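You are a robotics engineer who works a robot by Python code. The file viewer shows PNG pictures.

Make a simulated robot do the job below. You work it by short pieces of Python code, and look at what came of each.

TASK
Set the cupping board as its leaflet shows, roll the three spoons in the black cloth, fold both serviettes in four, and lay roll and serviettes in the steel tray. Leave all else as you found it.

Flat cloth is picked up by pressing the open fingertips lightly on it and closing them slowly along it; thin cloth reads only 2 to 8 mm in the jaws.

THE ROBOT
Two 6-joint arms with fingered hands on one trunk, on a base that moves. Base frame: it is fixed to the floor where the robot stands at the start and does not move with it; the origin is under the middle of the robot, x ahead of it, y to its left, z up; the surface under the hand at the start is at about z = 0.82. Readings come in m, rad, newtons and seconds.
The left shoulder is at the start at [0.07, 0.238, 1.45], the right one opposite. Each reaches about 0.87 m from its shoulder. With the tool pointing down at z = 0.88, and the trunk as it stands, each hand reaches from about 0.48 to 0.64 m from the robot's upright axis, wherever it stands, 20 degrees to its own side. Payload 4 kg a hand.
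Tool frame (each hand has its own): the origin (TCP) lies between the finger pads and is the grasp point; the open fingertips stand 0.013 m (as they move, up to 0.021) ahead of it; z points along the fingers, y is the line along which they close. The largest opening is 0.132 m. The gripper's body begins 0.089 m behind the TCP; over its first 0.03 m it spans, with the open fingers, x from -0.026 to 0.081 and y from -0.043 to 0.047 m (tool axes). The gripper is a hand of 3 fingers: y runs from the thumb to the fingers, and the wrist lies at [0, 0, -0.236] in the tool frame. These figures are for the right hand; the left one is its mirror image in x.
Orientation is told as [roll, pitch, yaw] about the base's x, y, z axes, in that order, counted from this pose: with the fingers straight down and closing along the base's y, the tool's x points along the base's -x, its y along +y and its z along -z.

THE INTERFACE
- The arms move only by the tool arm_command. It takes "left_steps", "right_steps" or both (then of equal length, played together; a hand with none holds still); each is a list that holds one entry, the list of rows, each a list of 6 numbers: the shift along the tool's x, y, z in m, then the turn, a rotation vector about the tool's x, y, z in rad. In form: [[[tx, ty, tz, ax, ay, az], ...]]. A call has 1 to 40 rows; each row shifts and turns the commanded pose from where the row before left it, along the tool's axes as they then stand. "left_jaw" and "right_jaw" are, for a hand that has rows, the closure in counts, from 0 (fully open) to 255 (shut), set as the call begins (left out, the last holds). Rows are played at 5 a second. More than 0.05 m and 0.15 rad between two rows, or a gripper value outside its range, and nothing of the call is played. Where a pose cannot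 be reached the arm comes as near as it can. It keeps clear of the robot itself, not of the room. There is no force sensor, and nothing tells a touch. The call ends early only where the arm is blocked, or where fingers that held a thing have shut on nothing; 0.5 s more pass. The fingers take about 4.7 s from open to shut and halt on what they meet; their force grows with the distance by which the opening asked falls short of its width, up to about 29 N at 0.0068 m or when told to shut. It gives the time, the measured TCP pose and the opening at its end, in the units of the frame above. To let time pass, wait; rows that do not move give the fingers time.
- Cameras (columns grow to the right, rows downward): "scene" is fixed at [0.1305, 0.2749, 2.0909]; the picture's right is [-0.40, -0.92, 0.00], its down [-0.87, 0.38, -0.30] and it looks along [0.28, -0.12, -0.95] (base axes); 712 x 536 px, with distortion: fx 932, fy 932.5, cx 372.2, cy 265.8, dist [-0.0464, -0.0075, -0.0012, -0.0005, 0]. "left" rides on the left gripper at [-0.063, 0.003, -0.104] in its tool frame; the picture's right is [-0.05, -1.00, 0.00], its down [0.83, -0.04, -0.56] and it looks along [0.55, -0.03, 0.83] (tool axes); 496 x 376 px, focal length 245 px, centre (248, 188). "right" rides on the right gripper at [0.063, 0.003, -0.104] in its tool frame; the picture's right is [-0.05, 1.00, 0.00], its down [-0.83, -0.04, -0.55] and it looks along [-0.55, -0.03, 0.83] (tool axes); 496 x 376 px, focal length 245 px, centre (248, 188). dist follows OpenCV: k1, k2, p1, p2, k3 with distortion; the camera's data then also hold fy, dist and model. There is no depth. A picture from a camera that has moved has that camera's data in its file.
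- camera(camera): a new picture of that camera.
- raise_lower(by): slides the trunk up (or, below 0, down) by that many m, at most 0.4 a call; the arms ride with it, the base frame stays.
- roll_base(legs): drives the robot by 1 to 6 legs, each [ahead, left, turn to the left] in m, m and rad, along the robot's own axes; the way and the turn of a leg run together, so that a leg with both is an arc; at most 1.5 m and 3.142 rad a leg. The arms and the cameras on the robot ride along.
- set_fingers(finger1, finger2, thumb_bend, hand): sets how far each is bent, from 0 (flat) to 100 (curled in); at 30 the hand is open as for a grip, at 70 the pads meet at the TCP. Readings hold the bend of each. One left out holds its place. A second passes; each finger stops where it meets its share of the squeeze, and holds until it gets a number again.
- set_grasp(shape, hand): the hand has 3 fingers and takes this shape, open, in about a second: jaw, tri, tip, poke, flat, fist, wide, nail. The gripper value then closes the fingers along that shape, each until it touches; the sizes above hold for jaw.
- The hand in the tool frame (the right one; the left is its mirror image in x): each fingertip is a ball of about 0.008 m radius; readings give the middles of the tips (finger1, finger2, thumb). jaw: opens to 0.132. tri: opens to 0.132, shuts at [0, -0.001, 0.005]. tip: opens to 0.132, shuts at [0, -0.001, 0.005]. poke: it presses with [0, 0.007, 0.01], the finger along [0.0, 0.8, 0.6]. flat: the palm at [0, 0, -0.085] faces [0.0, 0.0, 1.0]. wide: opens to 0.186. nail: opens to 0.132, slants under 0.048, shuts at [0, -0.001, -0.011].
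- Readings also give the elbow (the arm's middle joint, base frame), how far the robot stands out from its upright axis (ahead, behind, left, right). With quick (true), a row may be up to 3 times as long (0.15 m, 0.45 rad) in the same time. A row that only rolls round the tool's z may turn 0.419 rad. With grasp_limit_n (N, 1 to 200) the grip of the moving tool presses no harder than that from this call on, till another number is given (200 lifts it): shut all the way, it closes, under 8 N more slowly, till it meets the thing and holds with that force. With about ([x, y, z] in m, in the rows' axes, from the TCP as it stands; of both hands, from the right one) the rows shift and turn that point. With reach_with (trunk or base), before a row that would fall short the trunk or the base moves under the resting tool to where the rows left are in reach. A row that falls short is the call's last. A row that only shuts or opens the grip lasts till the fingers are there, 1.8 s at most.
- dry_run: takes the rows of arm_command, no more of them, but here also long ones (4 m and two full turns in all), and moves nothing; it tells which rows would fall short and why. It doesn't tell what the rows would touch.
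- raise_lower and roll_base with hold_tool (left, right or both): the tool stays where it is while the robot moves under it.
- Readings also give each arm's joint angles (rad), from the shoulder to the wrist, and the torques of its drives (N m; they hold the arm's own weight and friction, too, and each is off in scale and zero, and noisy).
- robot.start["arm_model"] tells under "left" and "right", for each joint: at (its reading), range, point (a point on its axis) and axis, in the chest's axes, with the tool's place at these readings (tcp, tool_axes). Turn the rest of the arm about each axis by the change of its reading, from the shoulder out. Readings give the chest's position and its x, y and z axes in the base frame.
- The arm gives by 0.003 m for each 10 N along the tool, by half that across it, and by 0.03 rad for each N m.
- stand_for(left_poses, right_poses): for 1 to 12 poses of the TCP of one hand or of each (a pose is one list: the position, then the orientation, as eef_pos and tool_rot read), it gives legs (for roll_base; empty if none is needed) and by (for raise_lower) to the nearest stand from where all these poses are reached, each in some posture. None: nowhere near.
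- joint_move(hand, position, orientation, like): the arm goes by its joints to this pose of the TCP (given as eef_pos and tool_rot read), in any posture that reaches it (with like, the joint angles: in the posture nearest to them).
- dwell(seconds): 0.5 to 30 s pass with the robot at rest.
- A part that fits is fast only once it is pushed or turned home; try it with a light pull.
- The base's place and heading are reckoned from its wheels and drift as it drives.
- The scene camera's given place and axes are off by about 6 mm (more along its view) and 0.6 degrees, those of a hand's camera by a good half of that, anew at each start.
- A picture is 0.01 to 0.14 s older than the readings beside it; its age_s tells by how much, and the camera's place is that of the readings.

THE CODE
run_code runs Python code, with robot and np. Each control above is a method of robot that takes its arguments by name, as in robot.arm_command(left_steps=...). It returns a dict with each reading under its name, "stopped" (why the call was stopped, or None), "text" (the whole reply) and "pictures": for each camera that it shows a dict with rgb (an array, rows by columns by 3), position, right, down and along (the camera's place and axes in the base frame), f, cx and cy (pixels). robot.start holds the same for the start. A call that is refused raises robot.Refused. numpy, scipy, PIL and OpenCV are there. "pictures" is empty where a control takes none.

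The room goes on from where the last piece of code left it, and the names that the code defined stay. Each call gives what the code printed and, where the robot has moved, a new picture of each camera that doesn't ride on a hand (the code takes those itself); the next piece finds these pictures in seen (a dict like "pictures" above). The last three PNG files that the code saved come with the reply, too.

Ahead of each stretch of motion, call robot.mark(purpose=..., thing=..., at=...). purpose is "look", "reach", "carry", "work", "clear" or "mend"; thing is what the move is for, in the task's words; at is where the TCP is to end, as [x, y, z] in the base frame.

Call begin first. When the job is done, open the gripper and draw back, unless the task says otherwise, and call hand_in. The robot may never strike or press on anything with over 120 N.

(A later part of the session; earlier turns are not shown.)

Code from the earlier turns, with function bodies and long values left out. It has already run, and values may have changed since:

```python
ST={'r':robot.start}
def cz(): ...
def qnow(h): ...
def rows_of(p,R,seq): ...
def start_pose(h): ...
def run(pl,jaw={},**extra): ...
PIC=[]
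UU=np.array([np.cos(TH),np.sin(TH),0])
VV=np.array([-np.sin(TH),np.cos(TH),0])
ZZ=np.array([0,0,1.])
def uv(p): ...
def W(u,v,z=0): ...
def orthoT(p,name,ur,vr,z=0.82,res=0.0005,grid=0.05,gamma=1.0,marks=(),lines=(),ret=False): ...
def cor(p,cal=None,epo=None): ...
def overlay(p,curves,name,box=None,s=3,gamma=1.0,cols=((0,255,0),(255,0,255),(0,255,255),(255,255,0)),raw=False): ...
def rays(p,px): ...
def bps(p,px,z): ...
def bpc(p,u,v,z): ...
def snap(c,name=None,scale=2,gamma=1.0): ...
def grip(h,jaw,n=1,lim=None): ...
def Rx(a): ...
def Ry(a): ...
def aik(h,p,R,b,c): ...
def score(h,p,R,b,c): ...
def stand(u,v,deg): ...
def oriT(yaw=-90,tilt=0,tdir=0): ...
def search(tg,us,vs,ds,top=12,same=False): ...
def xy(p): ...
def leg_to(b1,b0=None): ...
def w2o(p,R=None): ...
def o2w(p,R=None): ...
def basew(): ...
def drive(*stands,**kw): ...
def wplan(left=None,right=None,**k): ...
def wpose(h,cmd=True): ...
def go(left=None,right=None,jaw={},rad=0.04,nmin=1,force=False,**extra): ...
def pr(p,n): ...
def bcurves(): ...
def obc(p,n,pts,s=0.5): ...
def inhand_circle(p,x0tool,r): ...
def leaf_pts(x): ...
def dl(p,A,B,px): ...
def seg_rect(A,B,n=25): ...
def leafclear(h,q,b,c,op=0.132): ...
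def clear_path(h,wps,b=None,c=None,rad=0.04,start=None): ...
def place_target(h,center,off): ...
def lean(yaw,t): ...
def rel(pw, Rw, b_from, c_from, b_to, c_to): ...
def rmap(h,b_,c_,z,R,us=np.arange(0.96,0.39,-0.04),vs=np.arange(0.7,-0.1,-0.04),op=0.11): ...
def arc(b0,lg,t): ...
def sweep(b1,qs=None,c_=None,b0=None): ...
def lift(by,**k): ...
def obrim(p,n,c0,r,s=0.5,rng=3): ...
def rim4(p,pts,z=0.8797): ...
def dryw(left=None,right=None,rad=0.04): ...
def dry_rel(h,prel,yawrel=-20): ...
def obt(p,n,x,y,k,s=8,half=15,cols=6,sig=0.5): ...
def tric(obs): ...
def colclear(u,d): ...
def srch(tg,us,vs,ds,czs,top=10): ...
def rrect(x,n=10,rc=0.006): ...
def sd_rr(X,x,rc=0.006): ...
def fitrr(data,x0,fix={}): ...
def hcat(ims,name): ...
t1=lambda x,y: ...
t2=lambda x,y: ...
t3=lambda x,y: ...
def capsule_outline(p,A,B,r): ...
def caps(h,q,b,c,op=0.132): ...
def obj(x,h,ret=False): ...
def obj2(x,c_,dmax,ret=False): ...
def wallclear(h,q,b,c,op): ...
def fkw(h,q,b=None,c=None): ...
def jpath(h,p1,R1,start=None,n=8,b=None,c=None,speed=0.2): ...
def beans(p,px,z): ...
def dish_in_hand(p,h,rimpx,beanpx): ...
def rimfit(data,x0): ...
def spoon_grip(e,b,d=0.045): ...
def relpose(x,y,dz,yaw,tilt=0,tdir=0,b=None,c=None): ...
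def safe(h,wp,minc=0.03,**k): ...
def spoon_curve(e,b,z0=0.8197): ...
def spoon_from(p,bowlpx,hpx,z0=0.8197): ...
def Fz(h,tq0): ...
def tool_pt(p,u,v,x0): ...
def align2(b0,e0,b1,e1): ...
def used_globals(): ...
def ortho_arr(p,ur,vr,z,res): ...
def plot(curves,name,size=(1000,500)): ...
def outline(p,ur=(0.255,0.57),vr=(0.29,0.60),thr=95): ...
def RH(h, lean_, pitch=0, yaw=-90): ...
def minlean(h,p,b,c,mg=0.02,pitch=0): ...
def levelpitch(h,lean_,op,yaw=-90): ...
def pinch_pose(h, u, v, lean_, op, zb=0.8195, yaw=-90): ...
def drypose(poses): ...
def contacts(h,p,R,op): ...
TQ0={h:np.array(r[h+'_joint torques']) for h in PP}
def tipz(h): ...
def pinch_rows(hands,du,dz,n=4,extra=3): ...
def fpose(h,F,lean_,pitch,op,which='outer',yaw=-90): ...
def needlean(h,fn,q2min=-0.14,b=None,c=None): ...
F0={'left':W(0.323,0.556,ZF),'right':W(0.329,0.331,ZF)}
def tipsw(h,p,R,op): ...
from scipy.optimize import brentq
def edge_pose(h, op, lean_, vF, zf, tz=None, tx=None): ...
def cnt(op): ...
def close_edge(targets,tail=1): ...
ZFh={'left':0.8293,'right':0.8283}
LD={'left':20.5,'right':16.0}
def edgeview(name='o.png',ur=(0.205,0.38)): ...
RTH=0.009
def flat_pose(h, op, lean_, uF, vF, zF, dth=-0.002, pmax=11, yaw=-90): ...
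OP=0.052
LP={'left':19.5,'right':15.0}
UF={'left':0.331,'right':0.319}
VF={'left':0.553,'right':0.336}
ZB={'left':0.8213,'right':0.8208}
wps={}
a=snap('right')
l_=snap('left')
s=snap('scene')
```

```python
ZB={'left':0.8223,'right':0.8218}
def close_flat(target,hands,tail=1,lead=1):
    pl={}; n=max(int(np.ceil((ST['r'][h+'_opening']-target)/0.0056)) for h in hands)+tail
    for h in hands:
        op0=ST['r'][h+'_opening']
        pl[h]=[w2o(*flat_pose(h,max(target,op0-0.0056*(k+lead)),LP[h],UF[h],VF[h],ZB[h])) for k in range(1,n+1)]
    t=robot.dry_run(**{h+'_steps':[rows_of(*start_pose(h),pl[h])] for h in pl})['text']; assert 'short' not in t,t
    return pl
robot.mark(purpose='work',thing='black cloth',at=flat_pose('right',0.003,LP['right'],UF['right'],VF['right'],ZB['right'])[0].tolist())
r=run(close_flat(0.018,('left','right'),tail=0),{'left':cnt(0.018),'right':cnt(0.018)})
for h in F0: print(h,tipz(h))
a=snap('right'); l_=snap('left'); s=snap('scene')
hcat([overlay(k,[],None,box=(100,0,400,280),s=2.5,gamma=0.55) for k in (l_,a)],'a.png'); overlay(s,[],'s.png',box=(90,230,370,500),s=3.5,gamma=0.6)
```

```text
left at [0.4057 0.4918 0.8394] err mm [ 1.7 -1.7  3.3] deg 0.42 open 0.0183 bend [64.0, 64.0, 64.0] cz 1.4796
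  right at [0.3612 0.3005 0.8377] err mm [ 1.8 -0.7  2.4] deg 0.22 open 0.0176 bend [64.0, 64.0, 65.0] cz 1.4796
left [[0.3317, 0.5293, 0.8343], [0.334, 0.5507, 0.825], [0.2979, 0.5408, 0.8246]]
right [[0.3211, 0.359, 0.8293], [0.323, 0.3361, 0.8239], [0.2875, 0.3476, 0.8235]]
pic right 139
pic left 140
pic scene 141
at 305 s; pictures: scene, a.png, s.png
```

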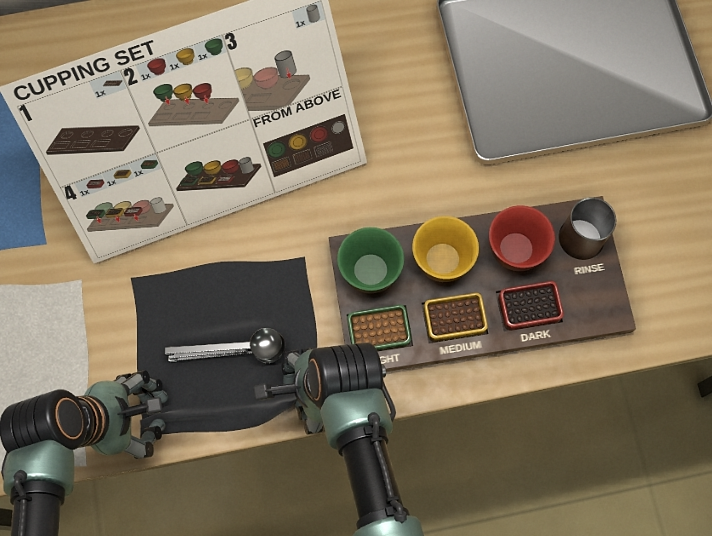

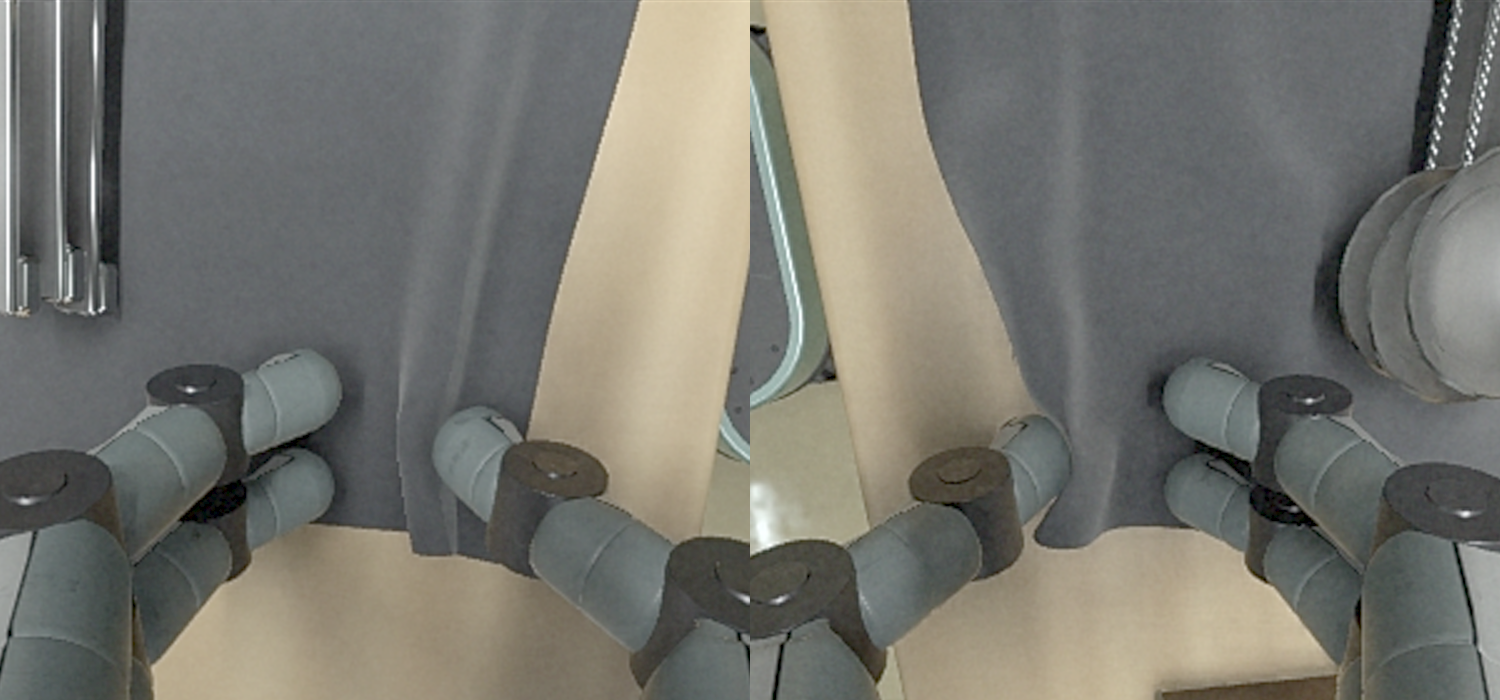

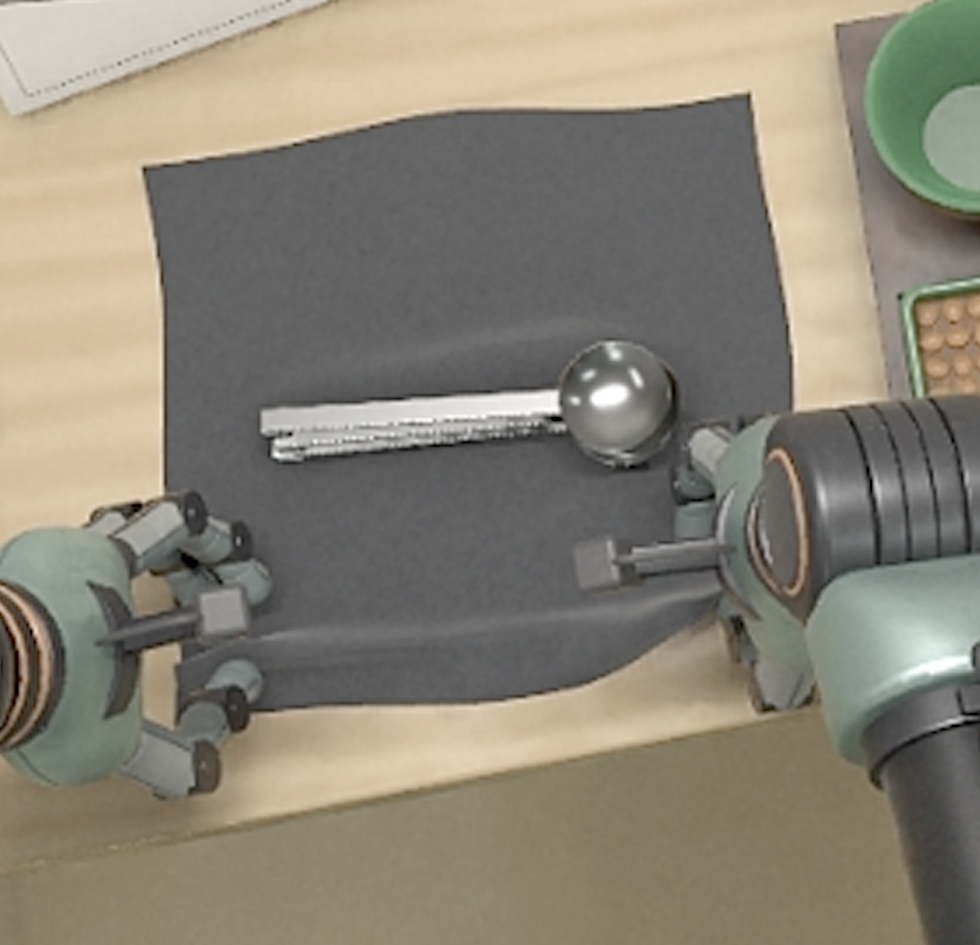

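```python
ZB={'left':0.8215,'right':0.8208}
pl={}
for h in ('left','right'):
    seq=[]
    for k in range(1,8):
        op=max(-0.004,0.018-0.0056*(k+1)); R=RH(h,LP[h],-5); T=tipsw(h,np.zeros(3),R,op)
        seq.append(w2o(W(UF[h]+0.002,VF[h],ZB[h]+0.008)-T[1],R))
    pl[h]=seq
r=run(pl,{'left':255,'right':255},grasp_limit_n=200)
for h in F0: print(h,tipz(h),ST['r'][h+'_fingertips'])
a=snap('right'); l_=snap('left'); s=snap('scene')
hcat([overlay(k,[],None,box=(160,80,360,260),s=3.6,gamma=0.55) for k in (l_,a)],'a.png'); overlay(s,[],'s.png',box=(90,230,370,500),s=3.5,gamma=0.6)
```

```text
left at [0.4178 0.4903 0.8383] err mm [ 0.5 -1.   0.6] deg 0.32 open 0.0 bend [74.0, 75.0, 71.0] cz 1.4794
  right at [0.3749 0.2983 0.8379] err mm [ 2.4 -0.7  1.7] deg 0.29 open 0.0 bend [71.0, 71.0, 70.0] cz 1.4794
left [[0.3261, 0.5299, 0.8305], [0.322, 0.5536, 0.8232], [0.3288, 0.5416, 0.8286]] [[-0.012, -0.0008, 0.004], [0.0127, -0.0056, 0.0025], [-0.0002, 0.0017, 0.002]]
right [[0.3224, 0.3595, 0.8278], [0.3235, 0.3359, 0.8212], [0.3125, 0.3467, 0.825]] [[0.0124, 0.0053, 0.006], [-0.0122, 0.0059, 0.0064], [-0.0005, -0.0048, 0.0045]]
pic right 142
pic left 143
pic scene 144
at 308 s; pictures: scene, a.png, s.png
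```

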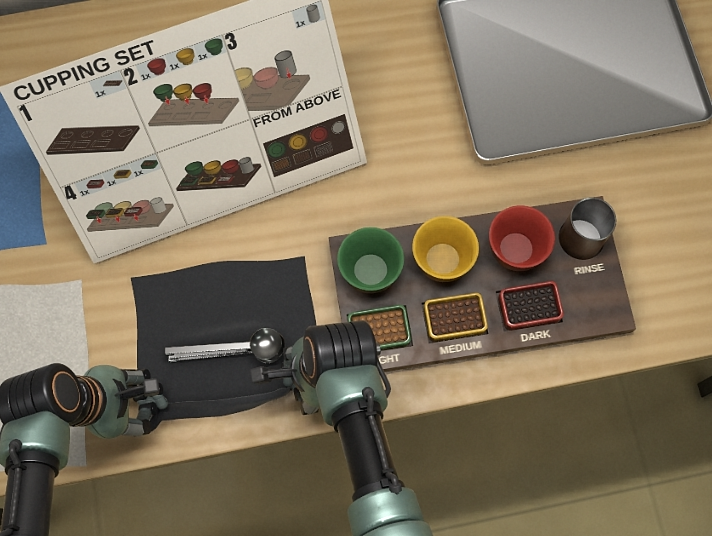

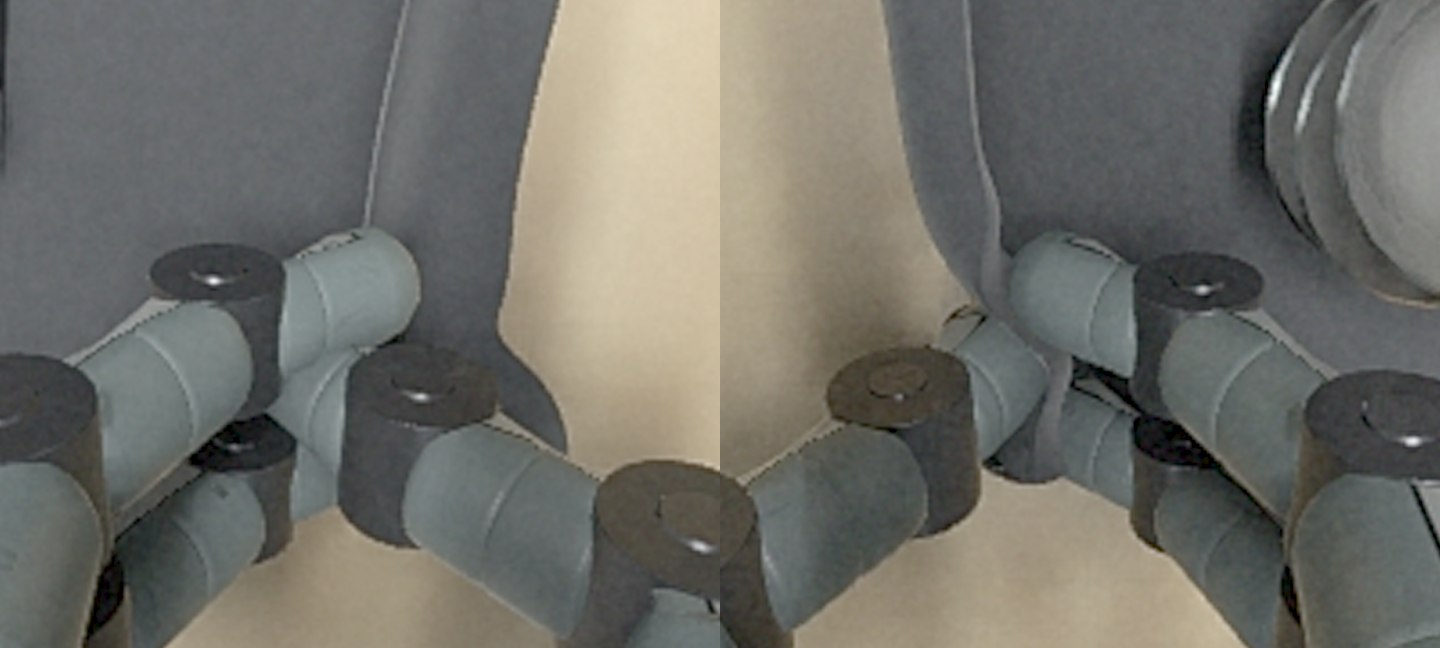

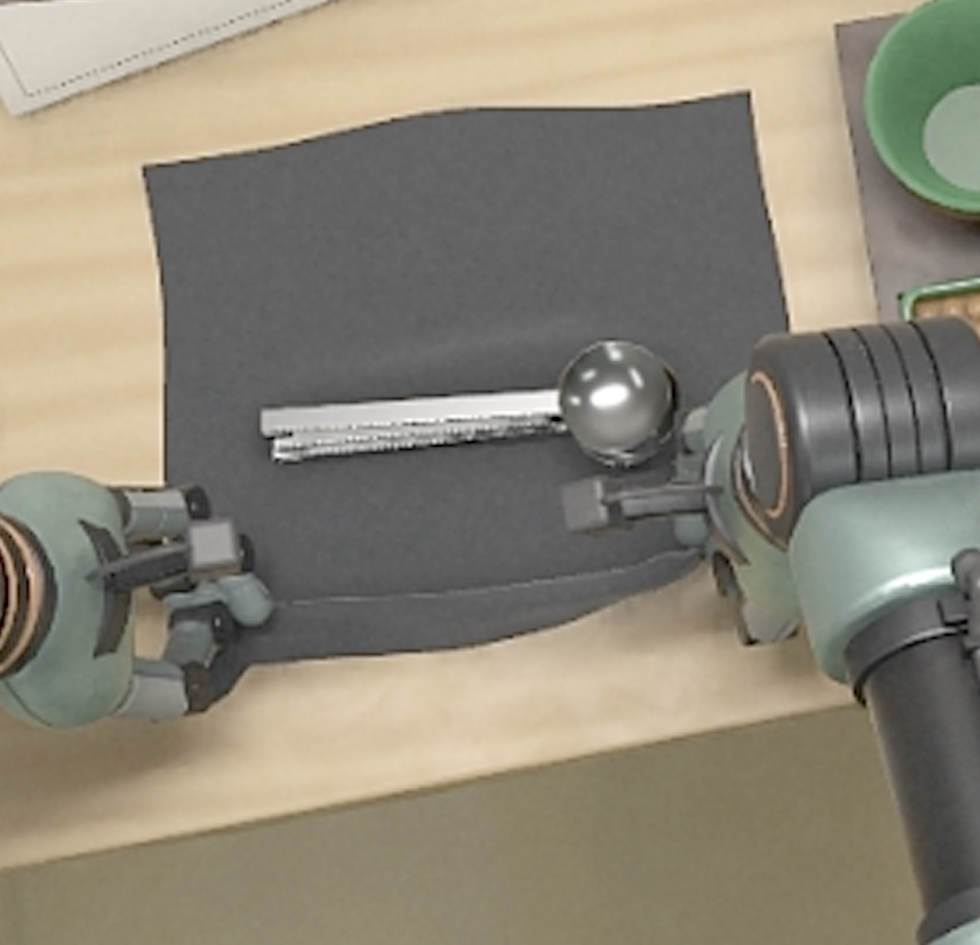

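```python
b1=stand(uv(basew())[0],uv(basew())[1]-0.05,0)
for h,u,v,z in (('left',0.32,0.543,0.834),('left',0.40,0.54,0.87),('right',0.318,0.347,0.85),('right',0.385,0.345,0.872)):
    l,q=needlean(h,lambda l:(W(u,v,z),RH(h,l,-3)),q2min=-0.145,b=b1); print(h,u,l,None if q is None else q.round(2))
pr_,Rr_=wpose('right'); pl_,Rl_=wpose('left')
robot.mark(purpose='mend',thing='black cloth',at=W(0.318,0.543,0.834).tolist())
r=go(left=[(pl_+0.02*ZZ-0.008*UU,Rl_,0.03)],right=[(pr_+0.012*ZZ+0.002*UU,RH('right',27.5,-5),0.02)],jaw={'left':cnt(0.045)},nmin=7)
print(ST['r']['right_fingertips'])
a=snap('right'); l_=snap('left'); s=snap('scene')
hcat([overlay(k,[],None,box=(100,0,400,280),s=2.5,gamma=0.55) for k in (l_,a)],'a.png'); overlay(s,[],'s.png',box=(90,230,370,500),s=3.5,gamma=0.6)
```

```text
left 0.32 5.0 [ 0.34 -0.14  0.    0.92 -0.05 -1.21  0.06]
left 0.4 2.5 [ 0.74 -0.14  0.    0.39 -0.08 -1.08  0.13]
right 0.318 26.5 [ 0.35 -0.14  0.    0.87  0.35 -1.18 -0.1 ]
right 0.385 23.0 [ 0.68 -0.14  0.    0.42  0.33 -1.05 -0.08]
  left at [0.4093 0.4911 0.8582] err mm [-0.1 -1.5  0.5] deg 0.32 open 0.0449 bend [57.0, 57.0, 56.0] cz 1.4795
  right at [0.375  0.2984 0.8476] err mm [ 0.5 -0.2 -0.6] deg 0.38 open 0.0 bend [71.0, 71.0, 70.0] cz 1.4795
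[[0.0114, 0.0059, 0.0059], [-0.0122, 0.0059, 0.0064], [-0.0008, -0.0057, 0.0045]]
pic right 145
pic left 146
pic scene 147
at 311 s; pictures: scene, a.png, s.png
```

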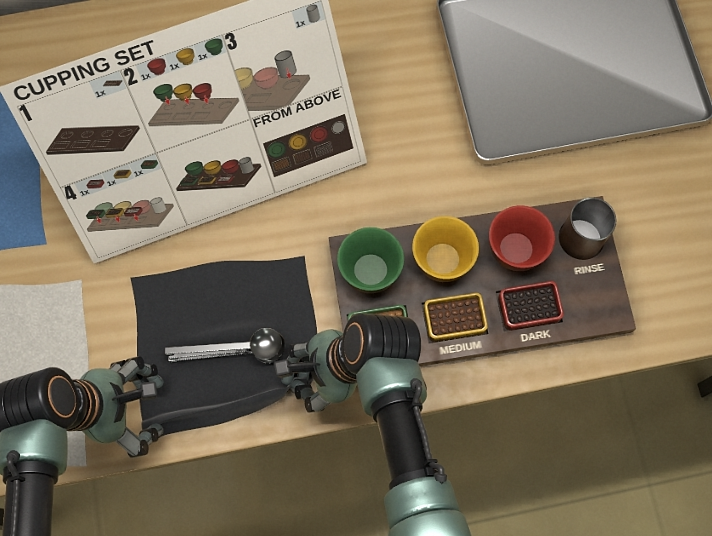

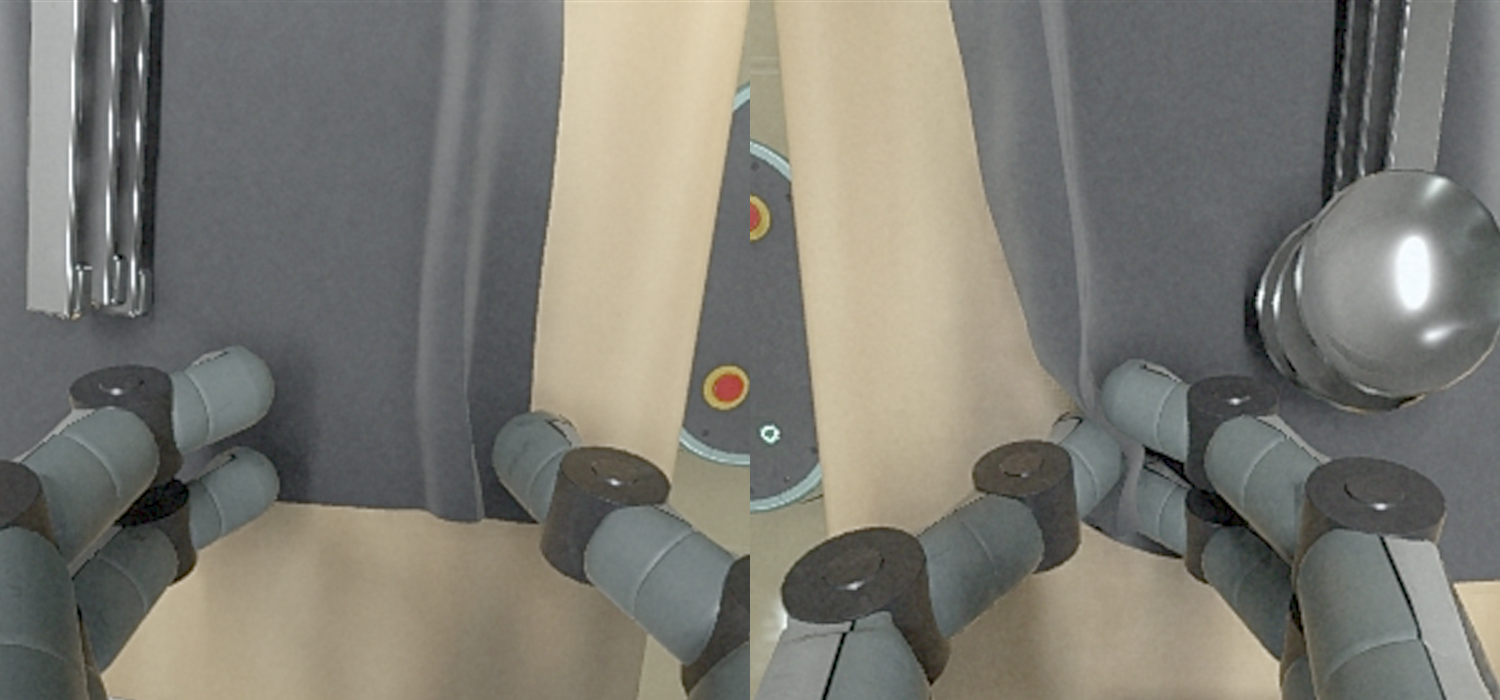

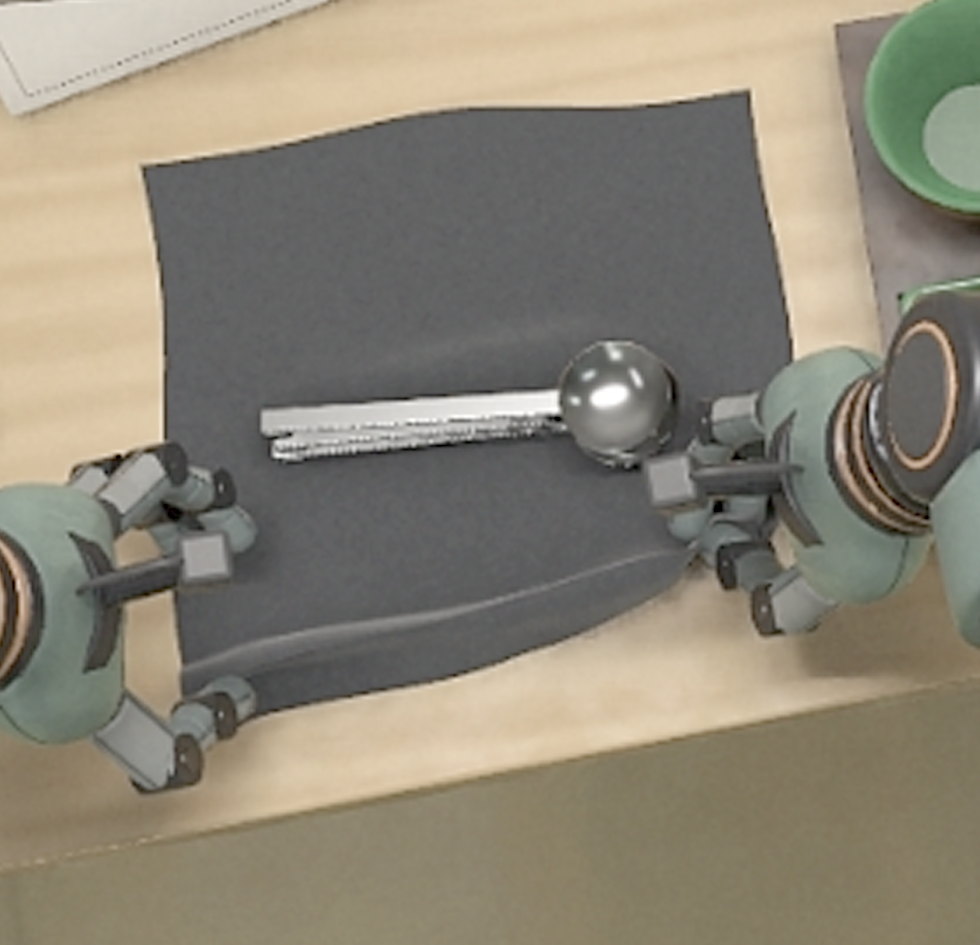

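```python
before={h:wpose(h,False) for h in ('left','right')}
r=drive(stand(uv(basew())[0],uv(basew())[1]-0.048,0.2),hold_tool='both')
for h in before: print(h,(wpose(h,False)[0]-before[h][0]).round(4),qnow(h).round(2))
print(ST['r']['right_fingertips'])
a=snap('right'); l_=snap('left'); s=snap('scene')
edgeview(ur=(0.235,0.40))
```

```text
legs [[-0.    -0.048 -0.001]] stopped None now [-0.1886  0.4029] deg 0.1 ep 18 t 312.6
left [ 0.0009  0.0002 -0.0004] [ 0.27 -0.04  0.    1.08  0.32 -1.27 -0.09]
right [ 0.0005 -0.      0.0001] [ 0.31 -0.13  0.    0.93  0.38 -1.17 -0.13]
[[0.0114, 0.0059, 0.0059], [-0.0122, 0.0059, 0.0064], [-0.0008, -0.0057, 0.0045]]
pic right 148
pic left 149
pic scene 150
at 313 s; pictures: scene, o.png
```

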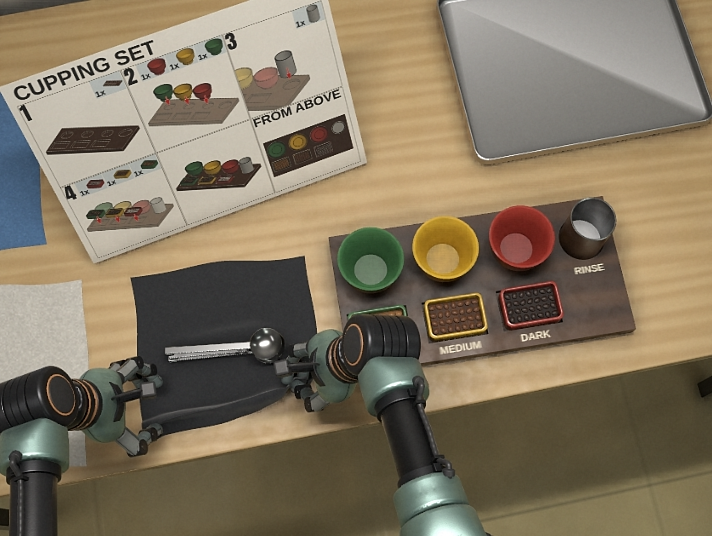

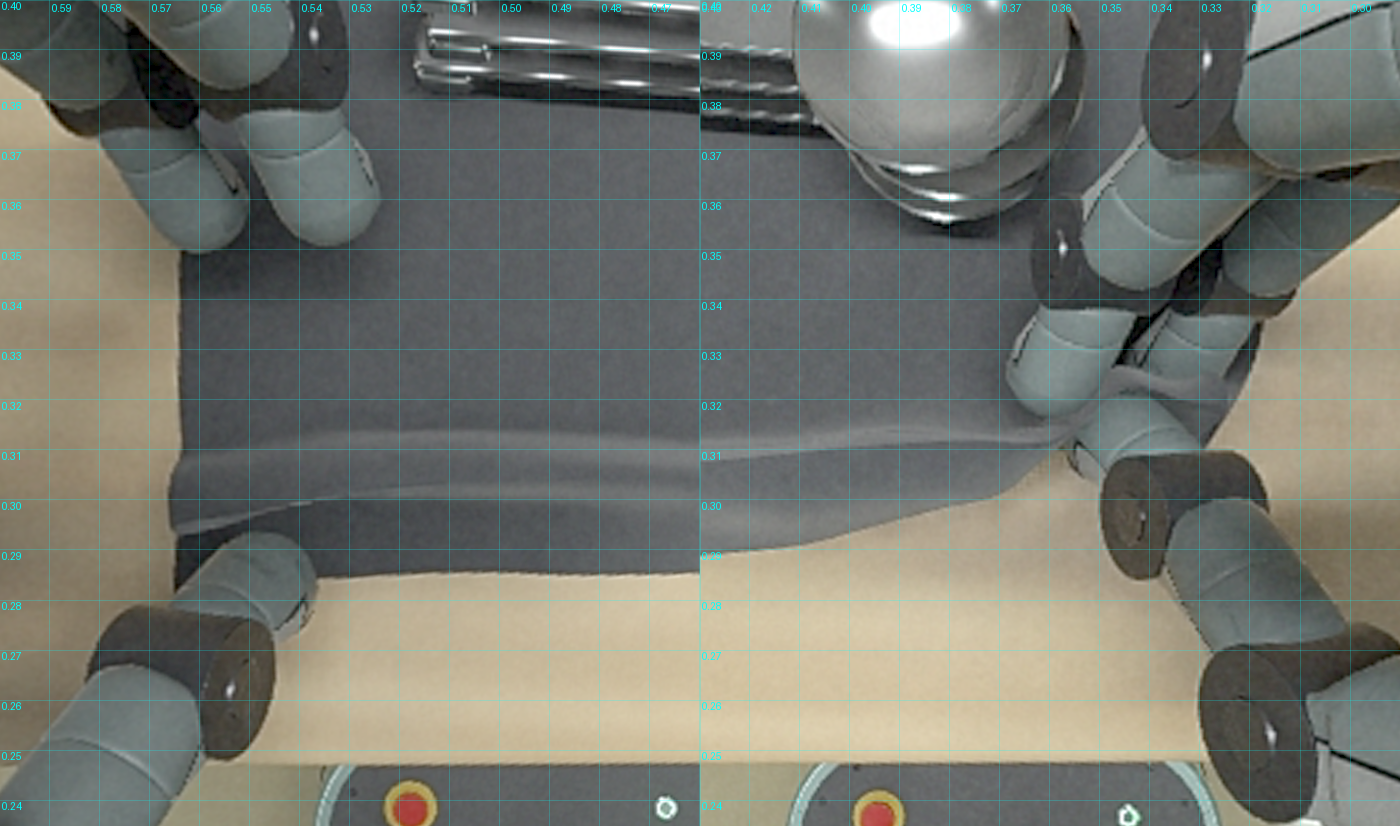

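```python
OP=0.041; LP['left']=6.5; UF['left']=0.333; VF['left']=0.555; ZB['left']=0.8198
def flat_pose(h,op,lean_,uF,vF,zF,dth=0.0,pmax=6,yaw=-90):
    f=lambda pi:(lambda T:(T[2,2]-RTH)-(T[1,2]-0.008)-dth)(tipsw(h,np.zeros(3),RH(h,lean_,pi,yaw),op))
    pi=brentq(f,-40,20); pi=max(pi,-pmax); R=RH(h,lean_,pi,yaw); T=tipsw(h,np.zeros(3),R,op)
    return W(uF,vF,zF+0.008)-T[1],R
p1,R1_=flat_pose('left',OP,LP['left'],UF['left'],VF['left'],ZB['left'])
r=go(left=[(p1+0.016*ZZ,R1_,0.04),(p1+0.005*ZZ,R1_,0.03),(p1,R1_,0.012)],jaw={'left':cnt(OP)},rad=0.004)
print(tipz('left'),ST['r']['left_joint torques'])
l_=snap('left'); a=snap('right'); edgeview(ur=(0.235,0.40))
```

```text
left at [0.3962 0.4945 0.8358] err mm [ 0.5 -0.7  2.2] deg 0.32 open 0.0414 bend [58.0, 58.0, 57.0] cz 1.4796
[[0.3343, 0.5309, 0.8245], [0.3331, 0.5544, 0.8217], [0.2755, 0.5424, 0.8229]] [13.68, -3.03, -0.25, 4.18, -0.18, 0.33, 0.13]
pic left 151
pic right 152
at 315 s; pictures: scene, o.png
```

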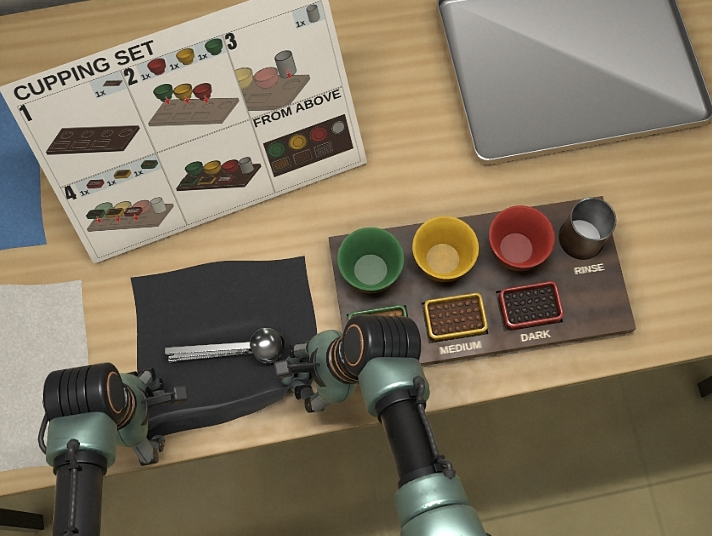

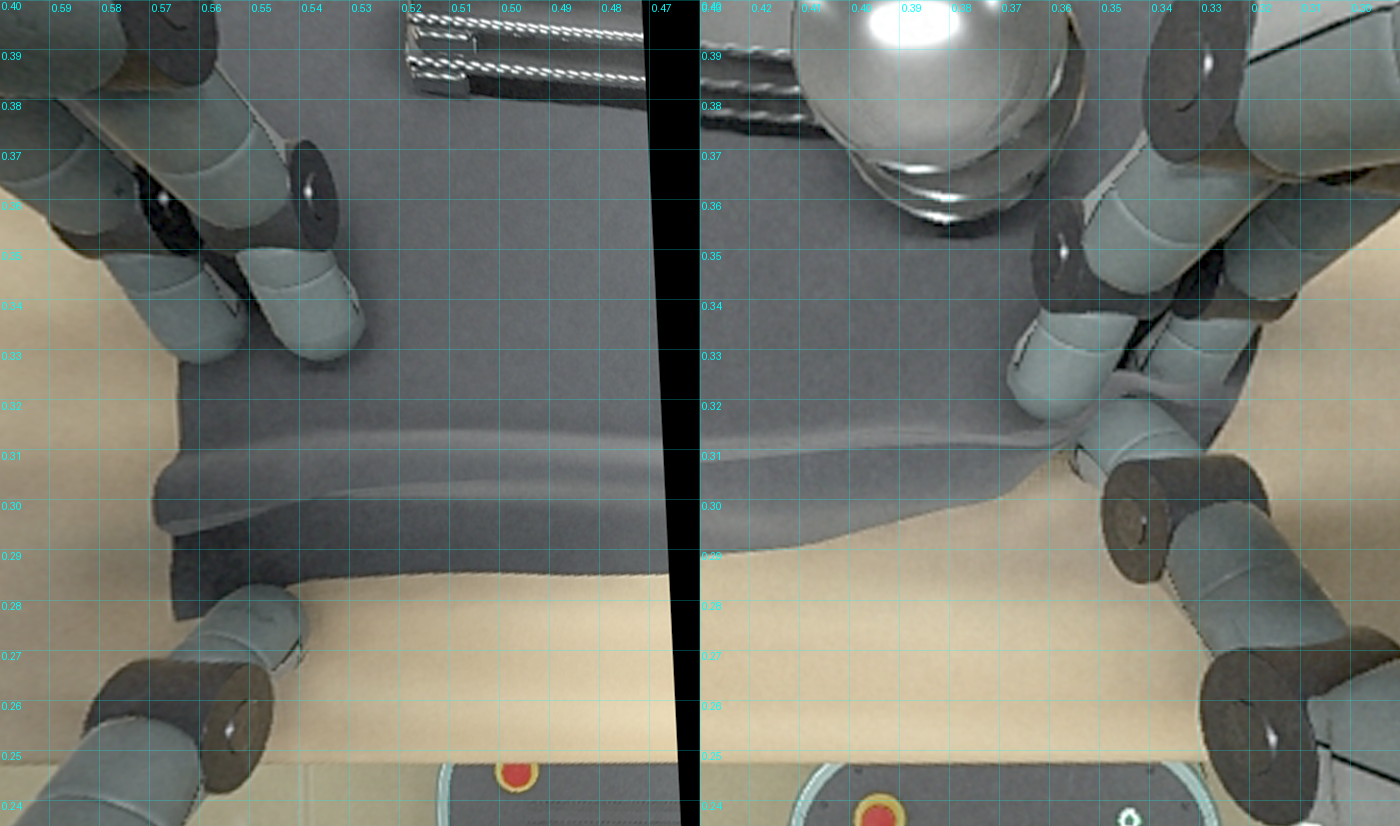

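```python
ZB['left']=0.8202
robot.mark(purpose='work',thing='black cloth',at=flat_pose('left',0.003,LP['left'],UF['left'],VF['left'],ZB['left'])[0].tolist())
r=run(close_flat(0.014,('left',),tail=0),{'left':cnt(0.014)})
print(tipz('left'))
l_=snap('left'); overlay(l_,[],'a.png',box=(140,60,380,280),s=4,gamma=0.55)
```

```text
left at [0.4088 0.4924 0.8343] err mm [-0.1 -0.6  0.3] deg 0.08 open 0.0088 bend [71.0, 71.0, 68.0] cz 1.4795
[[0.3265, 0.5303, 0.8251], [0.3246, 0.555, 0.8221], [0.3118, 0.5434, 0.8249]]
pic left 153
at 317 s; pictures: scene, a.png
```

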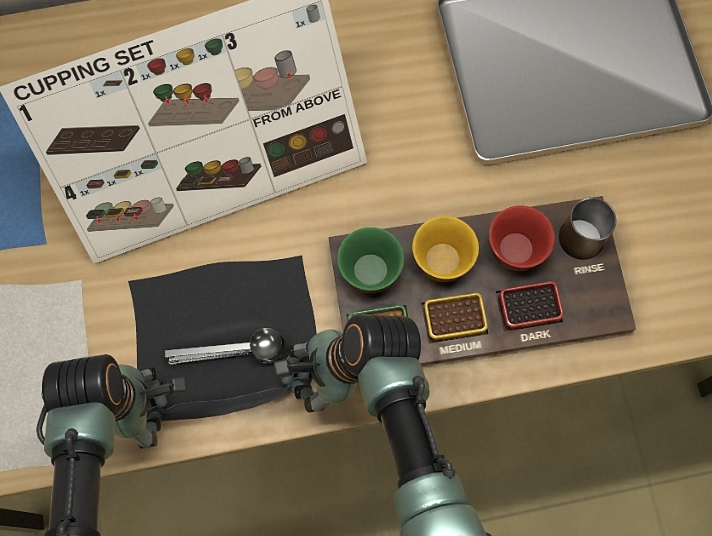

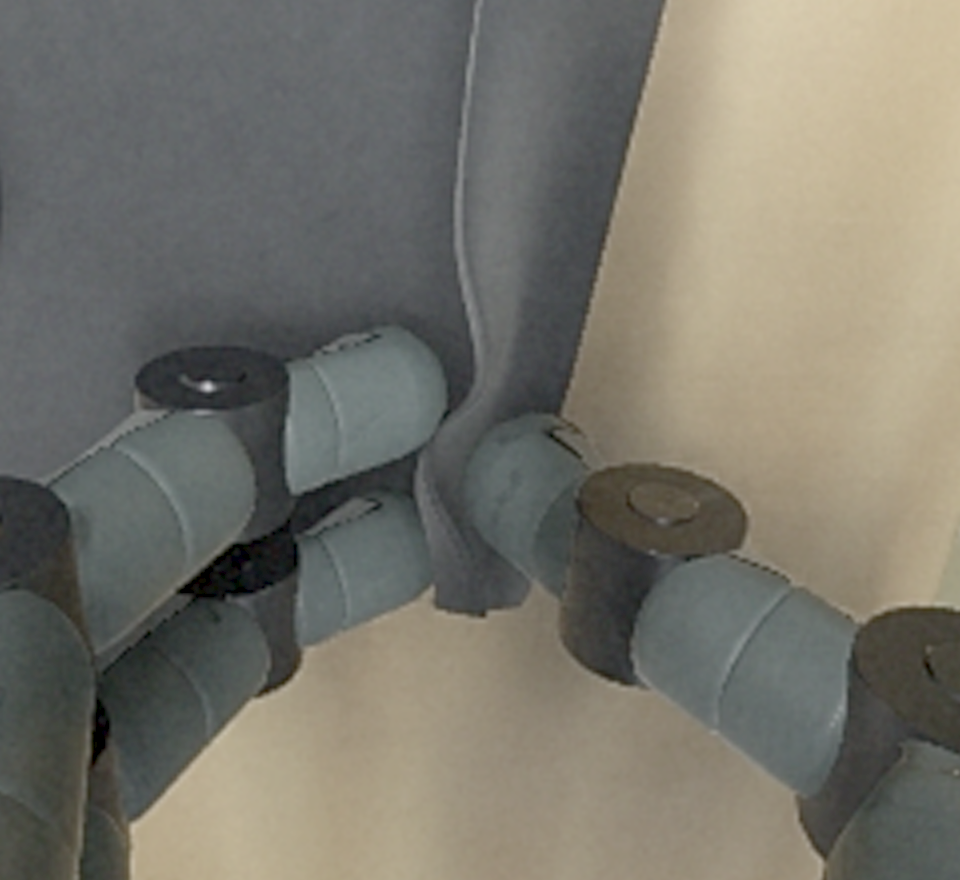

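```python
b2=stand(-0.055,0.425,0)
for h,u,v,z,pi in (('left',0.36,0.541,0.872,0),('left',0.41,0.54,0.866,25),('right',0.348,0.347,0.874,0),('right',0.388,0.345,0.872,25)):
    l,q=needlean(h,lambda l:(W(u,v,z),RH(h,l,pi)),q2min=-0.135,b=b2); print(h,u,l,None if q is None else q.round(2))
pl_,Rl_=wpose('left')
r=run({'left':[w2o(pl_,Rl_)]*2},{'left':255})
print(ST['r']['left_fingertips'])
robot.mark(purpose='work',thing='black cloth',at=W(0.388,0.345,0.872).tolist())
r=go(left=[(W(0.327,0.542,0.853),RH('left',10,-3),0.035),(W(0.356,0.541,0.872),RH('left',18,0),0.035)],right=[(W(0.328,0.346,0.862),RH('right',27.5,-3),0.025),(W(0.346,0.345,0.872),RH('right',28,0),0.025)],rad=0.012)
print(ST['r']['left_fingertips'],ST['r']['right_fingertips'])
def look3(box=(90,230,370,500)):
    global a,l_,s
    a=snap('right'); l_=snap('left'); s=snap('scene')
    hcat([overlay(k,[],None,s=1.5,gamma=0.55) for k in (l_,a)],'a.png'); overlay(s,[],'s.png',box=box,s=3.5,gamma=0.6)
look3()
```

```text
left 0.36 17.5 [ 0.01 -0.13  0.    1.44  0.18 -1.46 -0.02]
left 0.41 None None
right 0.348 27.0 [-0.02 -0.13  0.    1.43  0.34 -1.43 -0.05]
right 0.388 19.5 [ 0.54 -0.13  0.    0.62  0.26 -1.57  0.11]
  left at [0.409  0.4927 0.8348] err mm [ 0.1 -0.3  0.8] deg 0.08 open 0.0031 bend [71.0, 71.0, 70.0] cz 1.4795
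[[-0.0121, 0.0061, 0.0037], [0.0114, 0.0062, 0.0032], [0.0001, -0.0067, 0.0023]]
  left at [0.4464 0.4836 0.8726] err mm [ 0.2 -0.3  0.6] deg 0.17 open 0.0007 bend [71.0, 71.0, 71.0] cz 1.4794
  right at [0.4041 0.2923 0.8717] err mm [ 0.6 -0.1 -0.3] deg 0.13 open 0.0 bend [71.0, 71.0, 70.0] cz 1.4794
[[-0.0121, 0.0061, 0.0037], [0.0114, 0.0062, 0.0032], [0.0001, -0.0067, 0.0023]] [[0.0114, 0.0059, 0.0059], [-0.0122, 0.0059, 0.0064], [-0.0008, -0.0057, 0.0045]]
pic right 154
pic left 155
pic scene 156
at 325 s; pictures: scene, a.png, s.png
```

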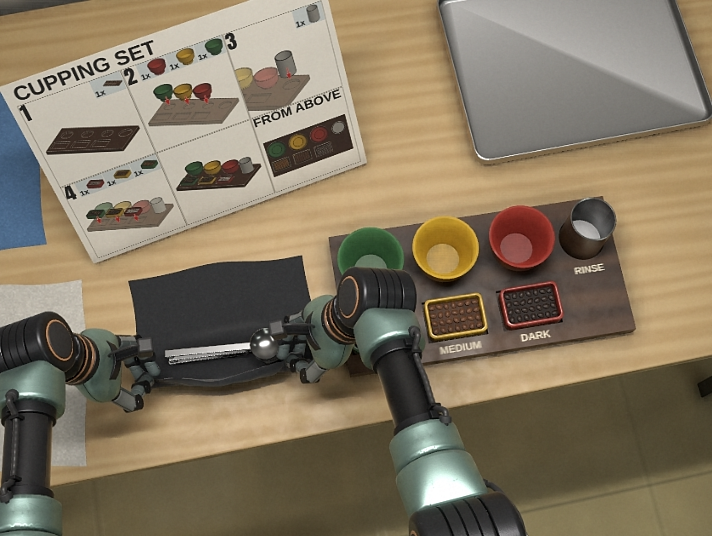

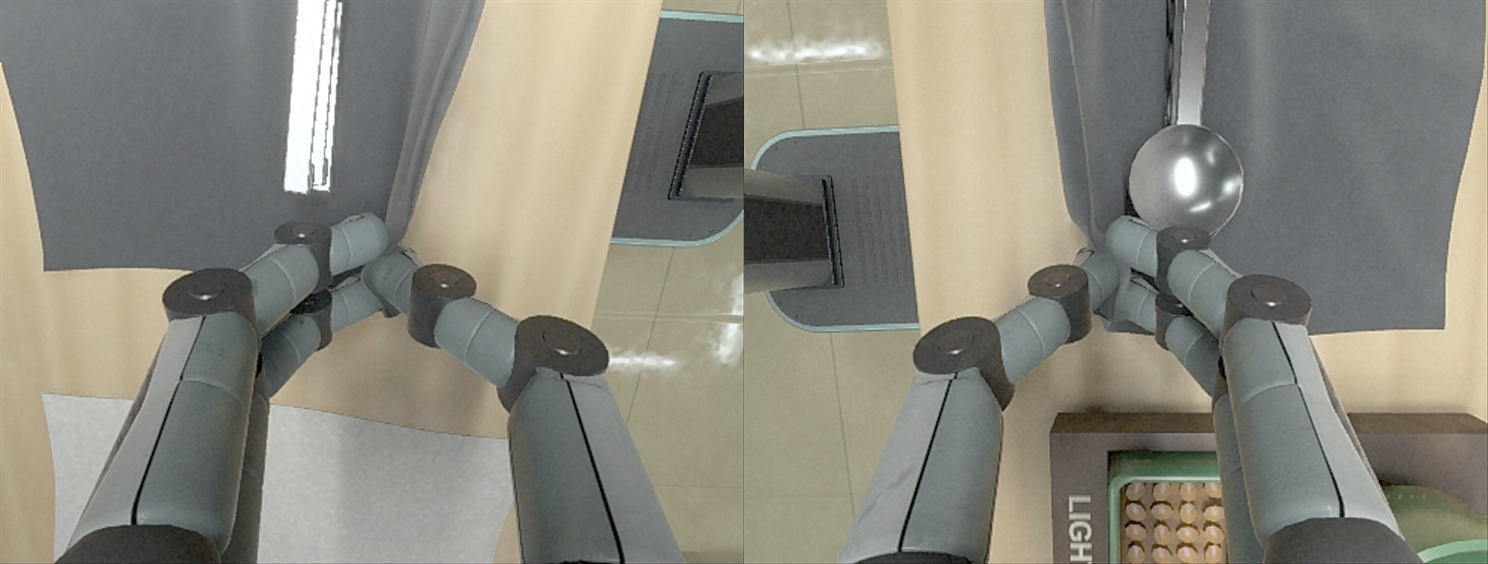

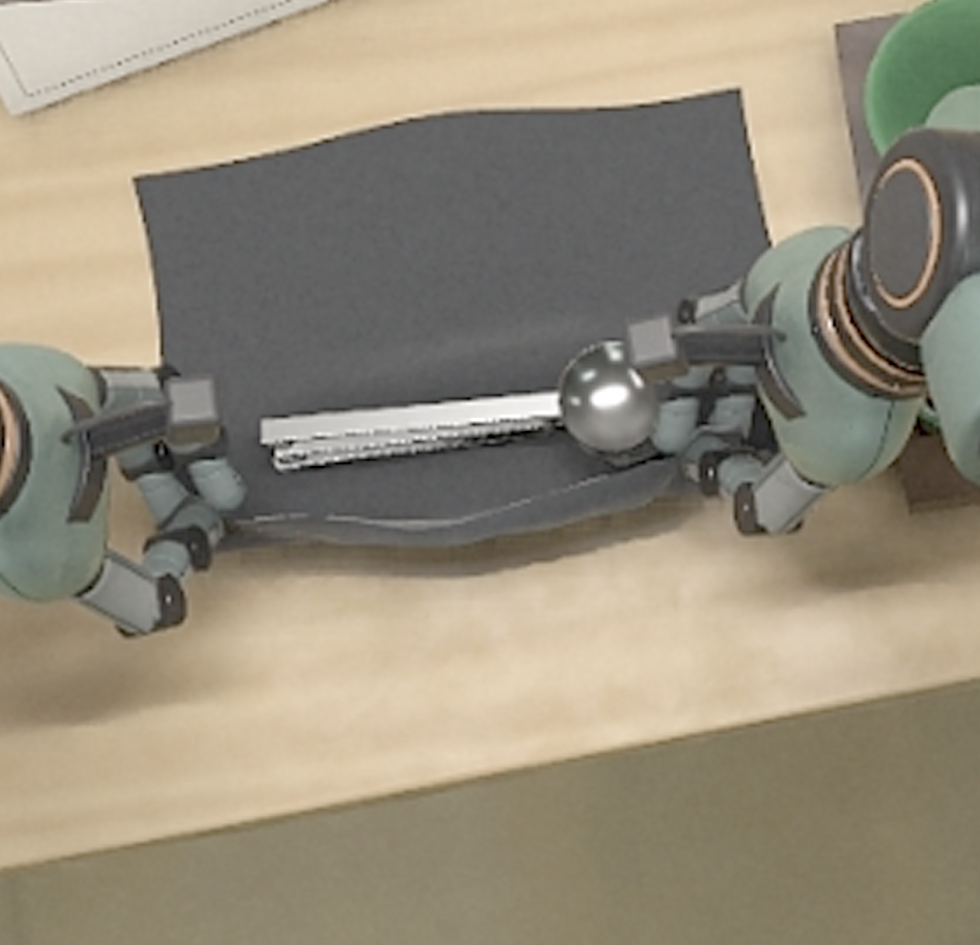

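```python
b2=stand(-0.04,0.426,0)
for h in ('left','right'): print(h,aik(h,*wpose(h),np.array(b2),cz()).round(2))
E={'left':(W(0.410,0.546,0.866),RH('left',13,20)),'right':(W(0.388,0.340,0.872),RH('right',23,20))}
for h in E: print(h,aik(h,*E[h],np.array(b2),cz()))
r=drive(b2,hold_tool='both')
for h in E: print(h,uv(wpose(h)[0]),wpose(h)[0][2],qnow(h).round(2))
wps={'left':[(W(0.380,0.545,0.874),RH('left',17,8),0.035),(*E['left'],0.035)],'right':[(W(0.365,0.341,0.875),RH('right',27,8),0.03),(*E['right'],0.03)]}
for h in wps: safe(h,wps[h],rad=0.01,op=0.03)
r=go(left=wps['left'],right=wps['right'],rad=0.01)
look3()
```

```text
left [-0.05 -0.13  0.    1.5   0.18 -1.46 -0.03]
right [-0.07 -0.12  0.    1.47  0.37 -1.42 -0.07]
left [ 0.4627 -0.1146  0.      0.7847  0.1474 -1.5832  0.0853]
right [ 0.35   -0.1119  0.      0.9375  0.3154 -1.6106  0.0879]
legs [[ 0.149  0.023 -0.001]] stopped None now [-0.0341  0.4276] deg 0.2 ep 19 t 332.3
left [0.3592 0.5415] 0.8722 [-0.05 -0.14  0.    1.52  0.17 -1.47 -0.02]
right [0.3495 0.3465] 0.8717 [-0.07 -0.12  0.    1.48  0.38 -1.43 -0.07]
left rows 8 margin 0.04 leaflet (0.063, 'f1', [0.41, 0.546])
right rows 8 margin 0.06 leaflet (0.125, 'f1', [0.388, 0.34])
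  left at [0.5008 0.4797 0.8657] err mm [ 0.5 -0.1 -0.3] deg 0.33 open 0.0007 bend [71.0, 71.0, 71.0] cz 1.4794
  right at [0.4437 0.2806 0.8724] err mm [-0.4  0.2  0.4] deg 0.16 open 0.0 bend [70.0, 71.0, 70.0] cz 1.4794
pic right 157
pic left 158
pic scene 159
at 336 s; pictures: scene, a.png, s.png
```

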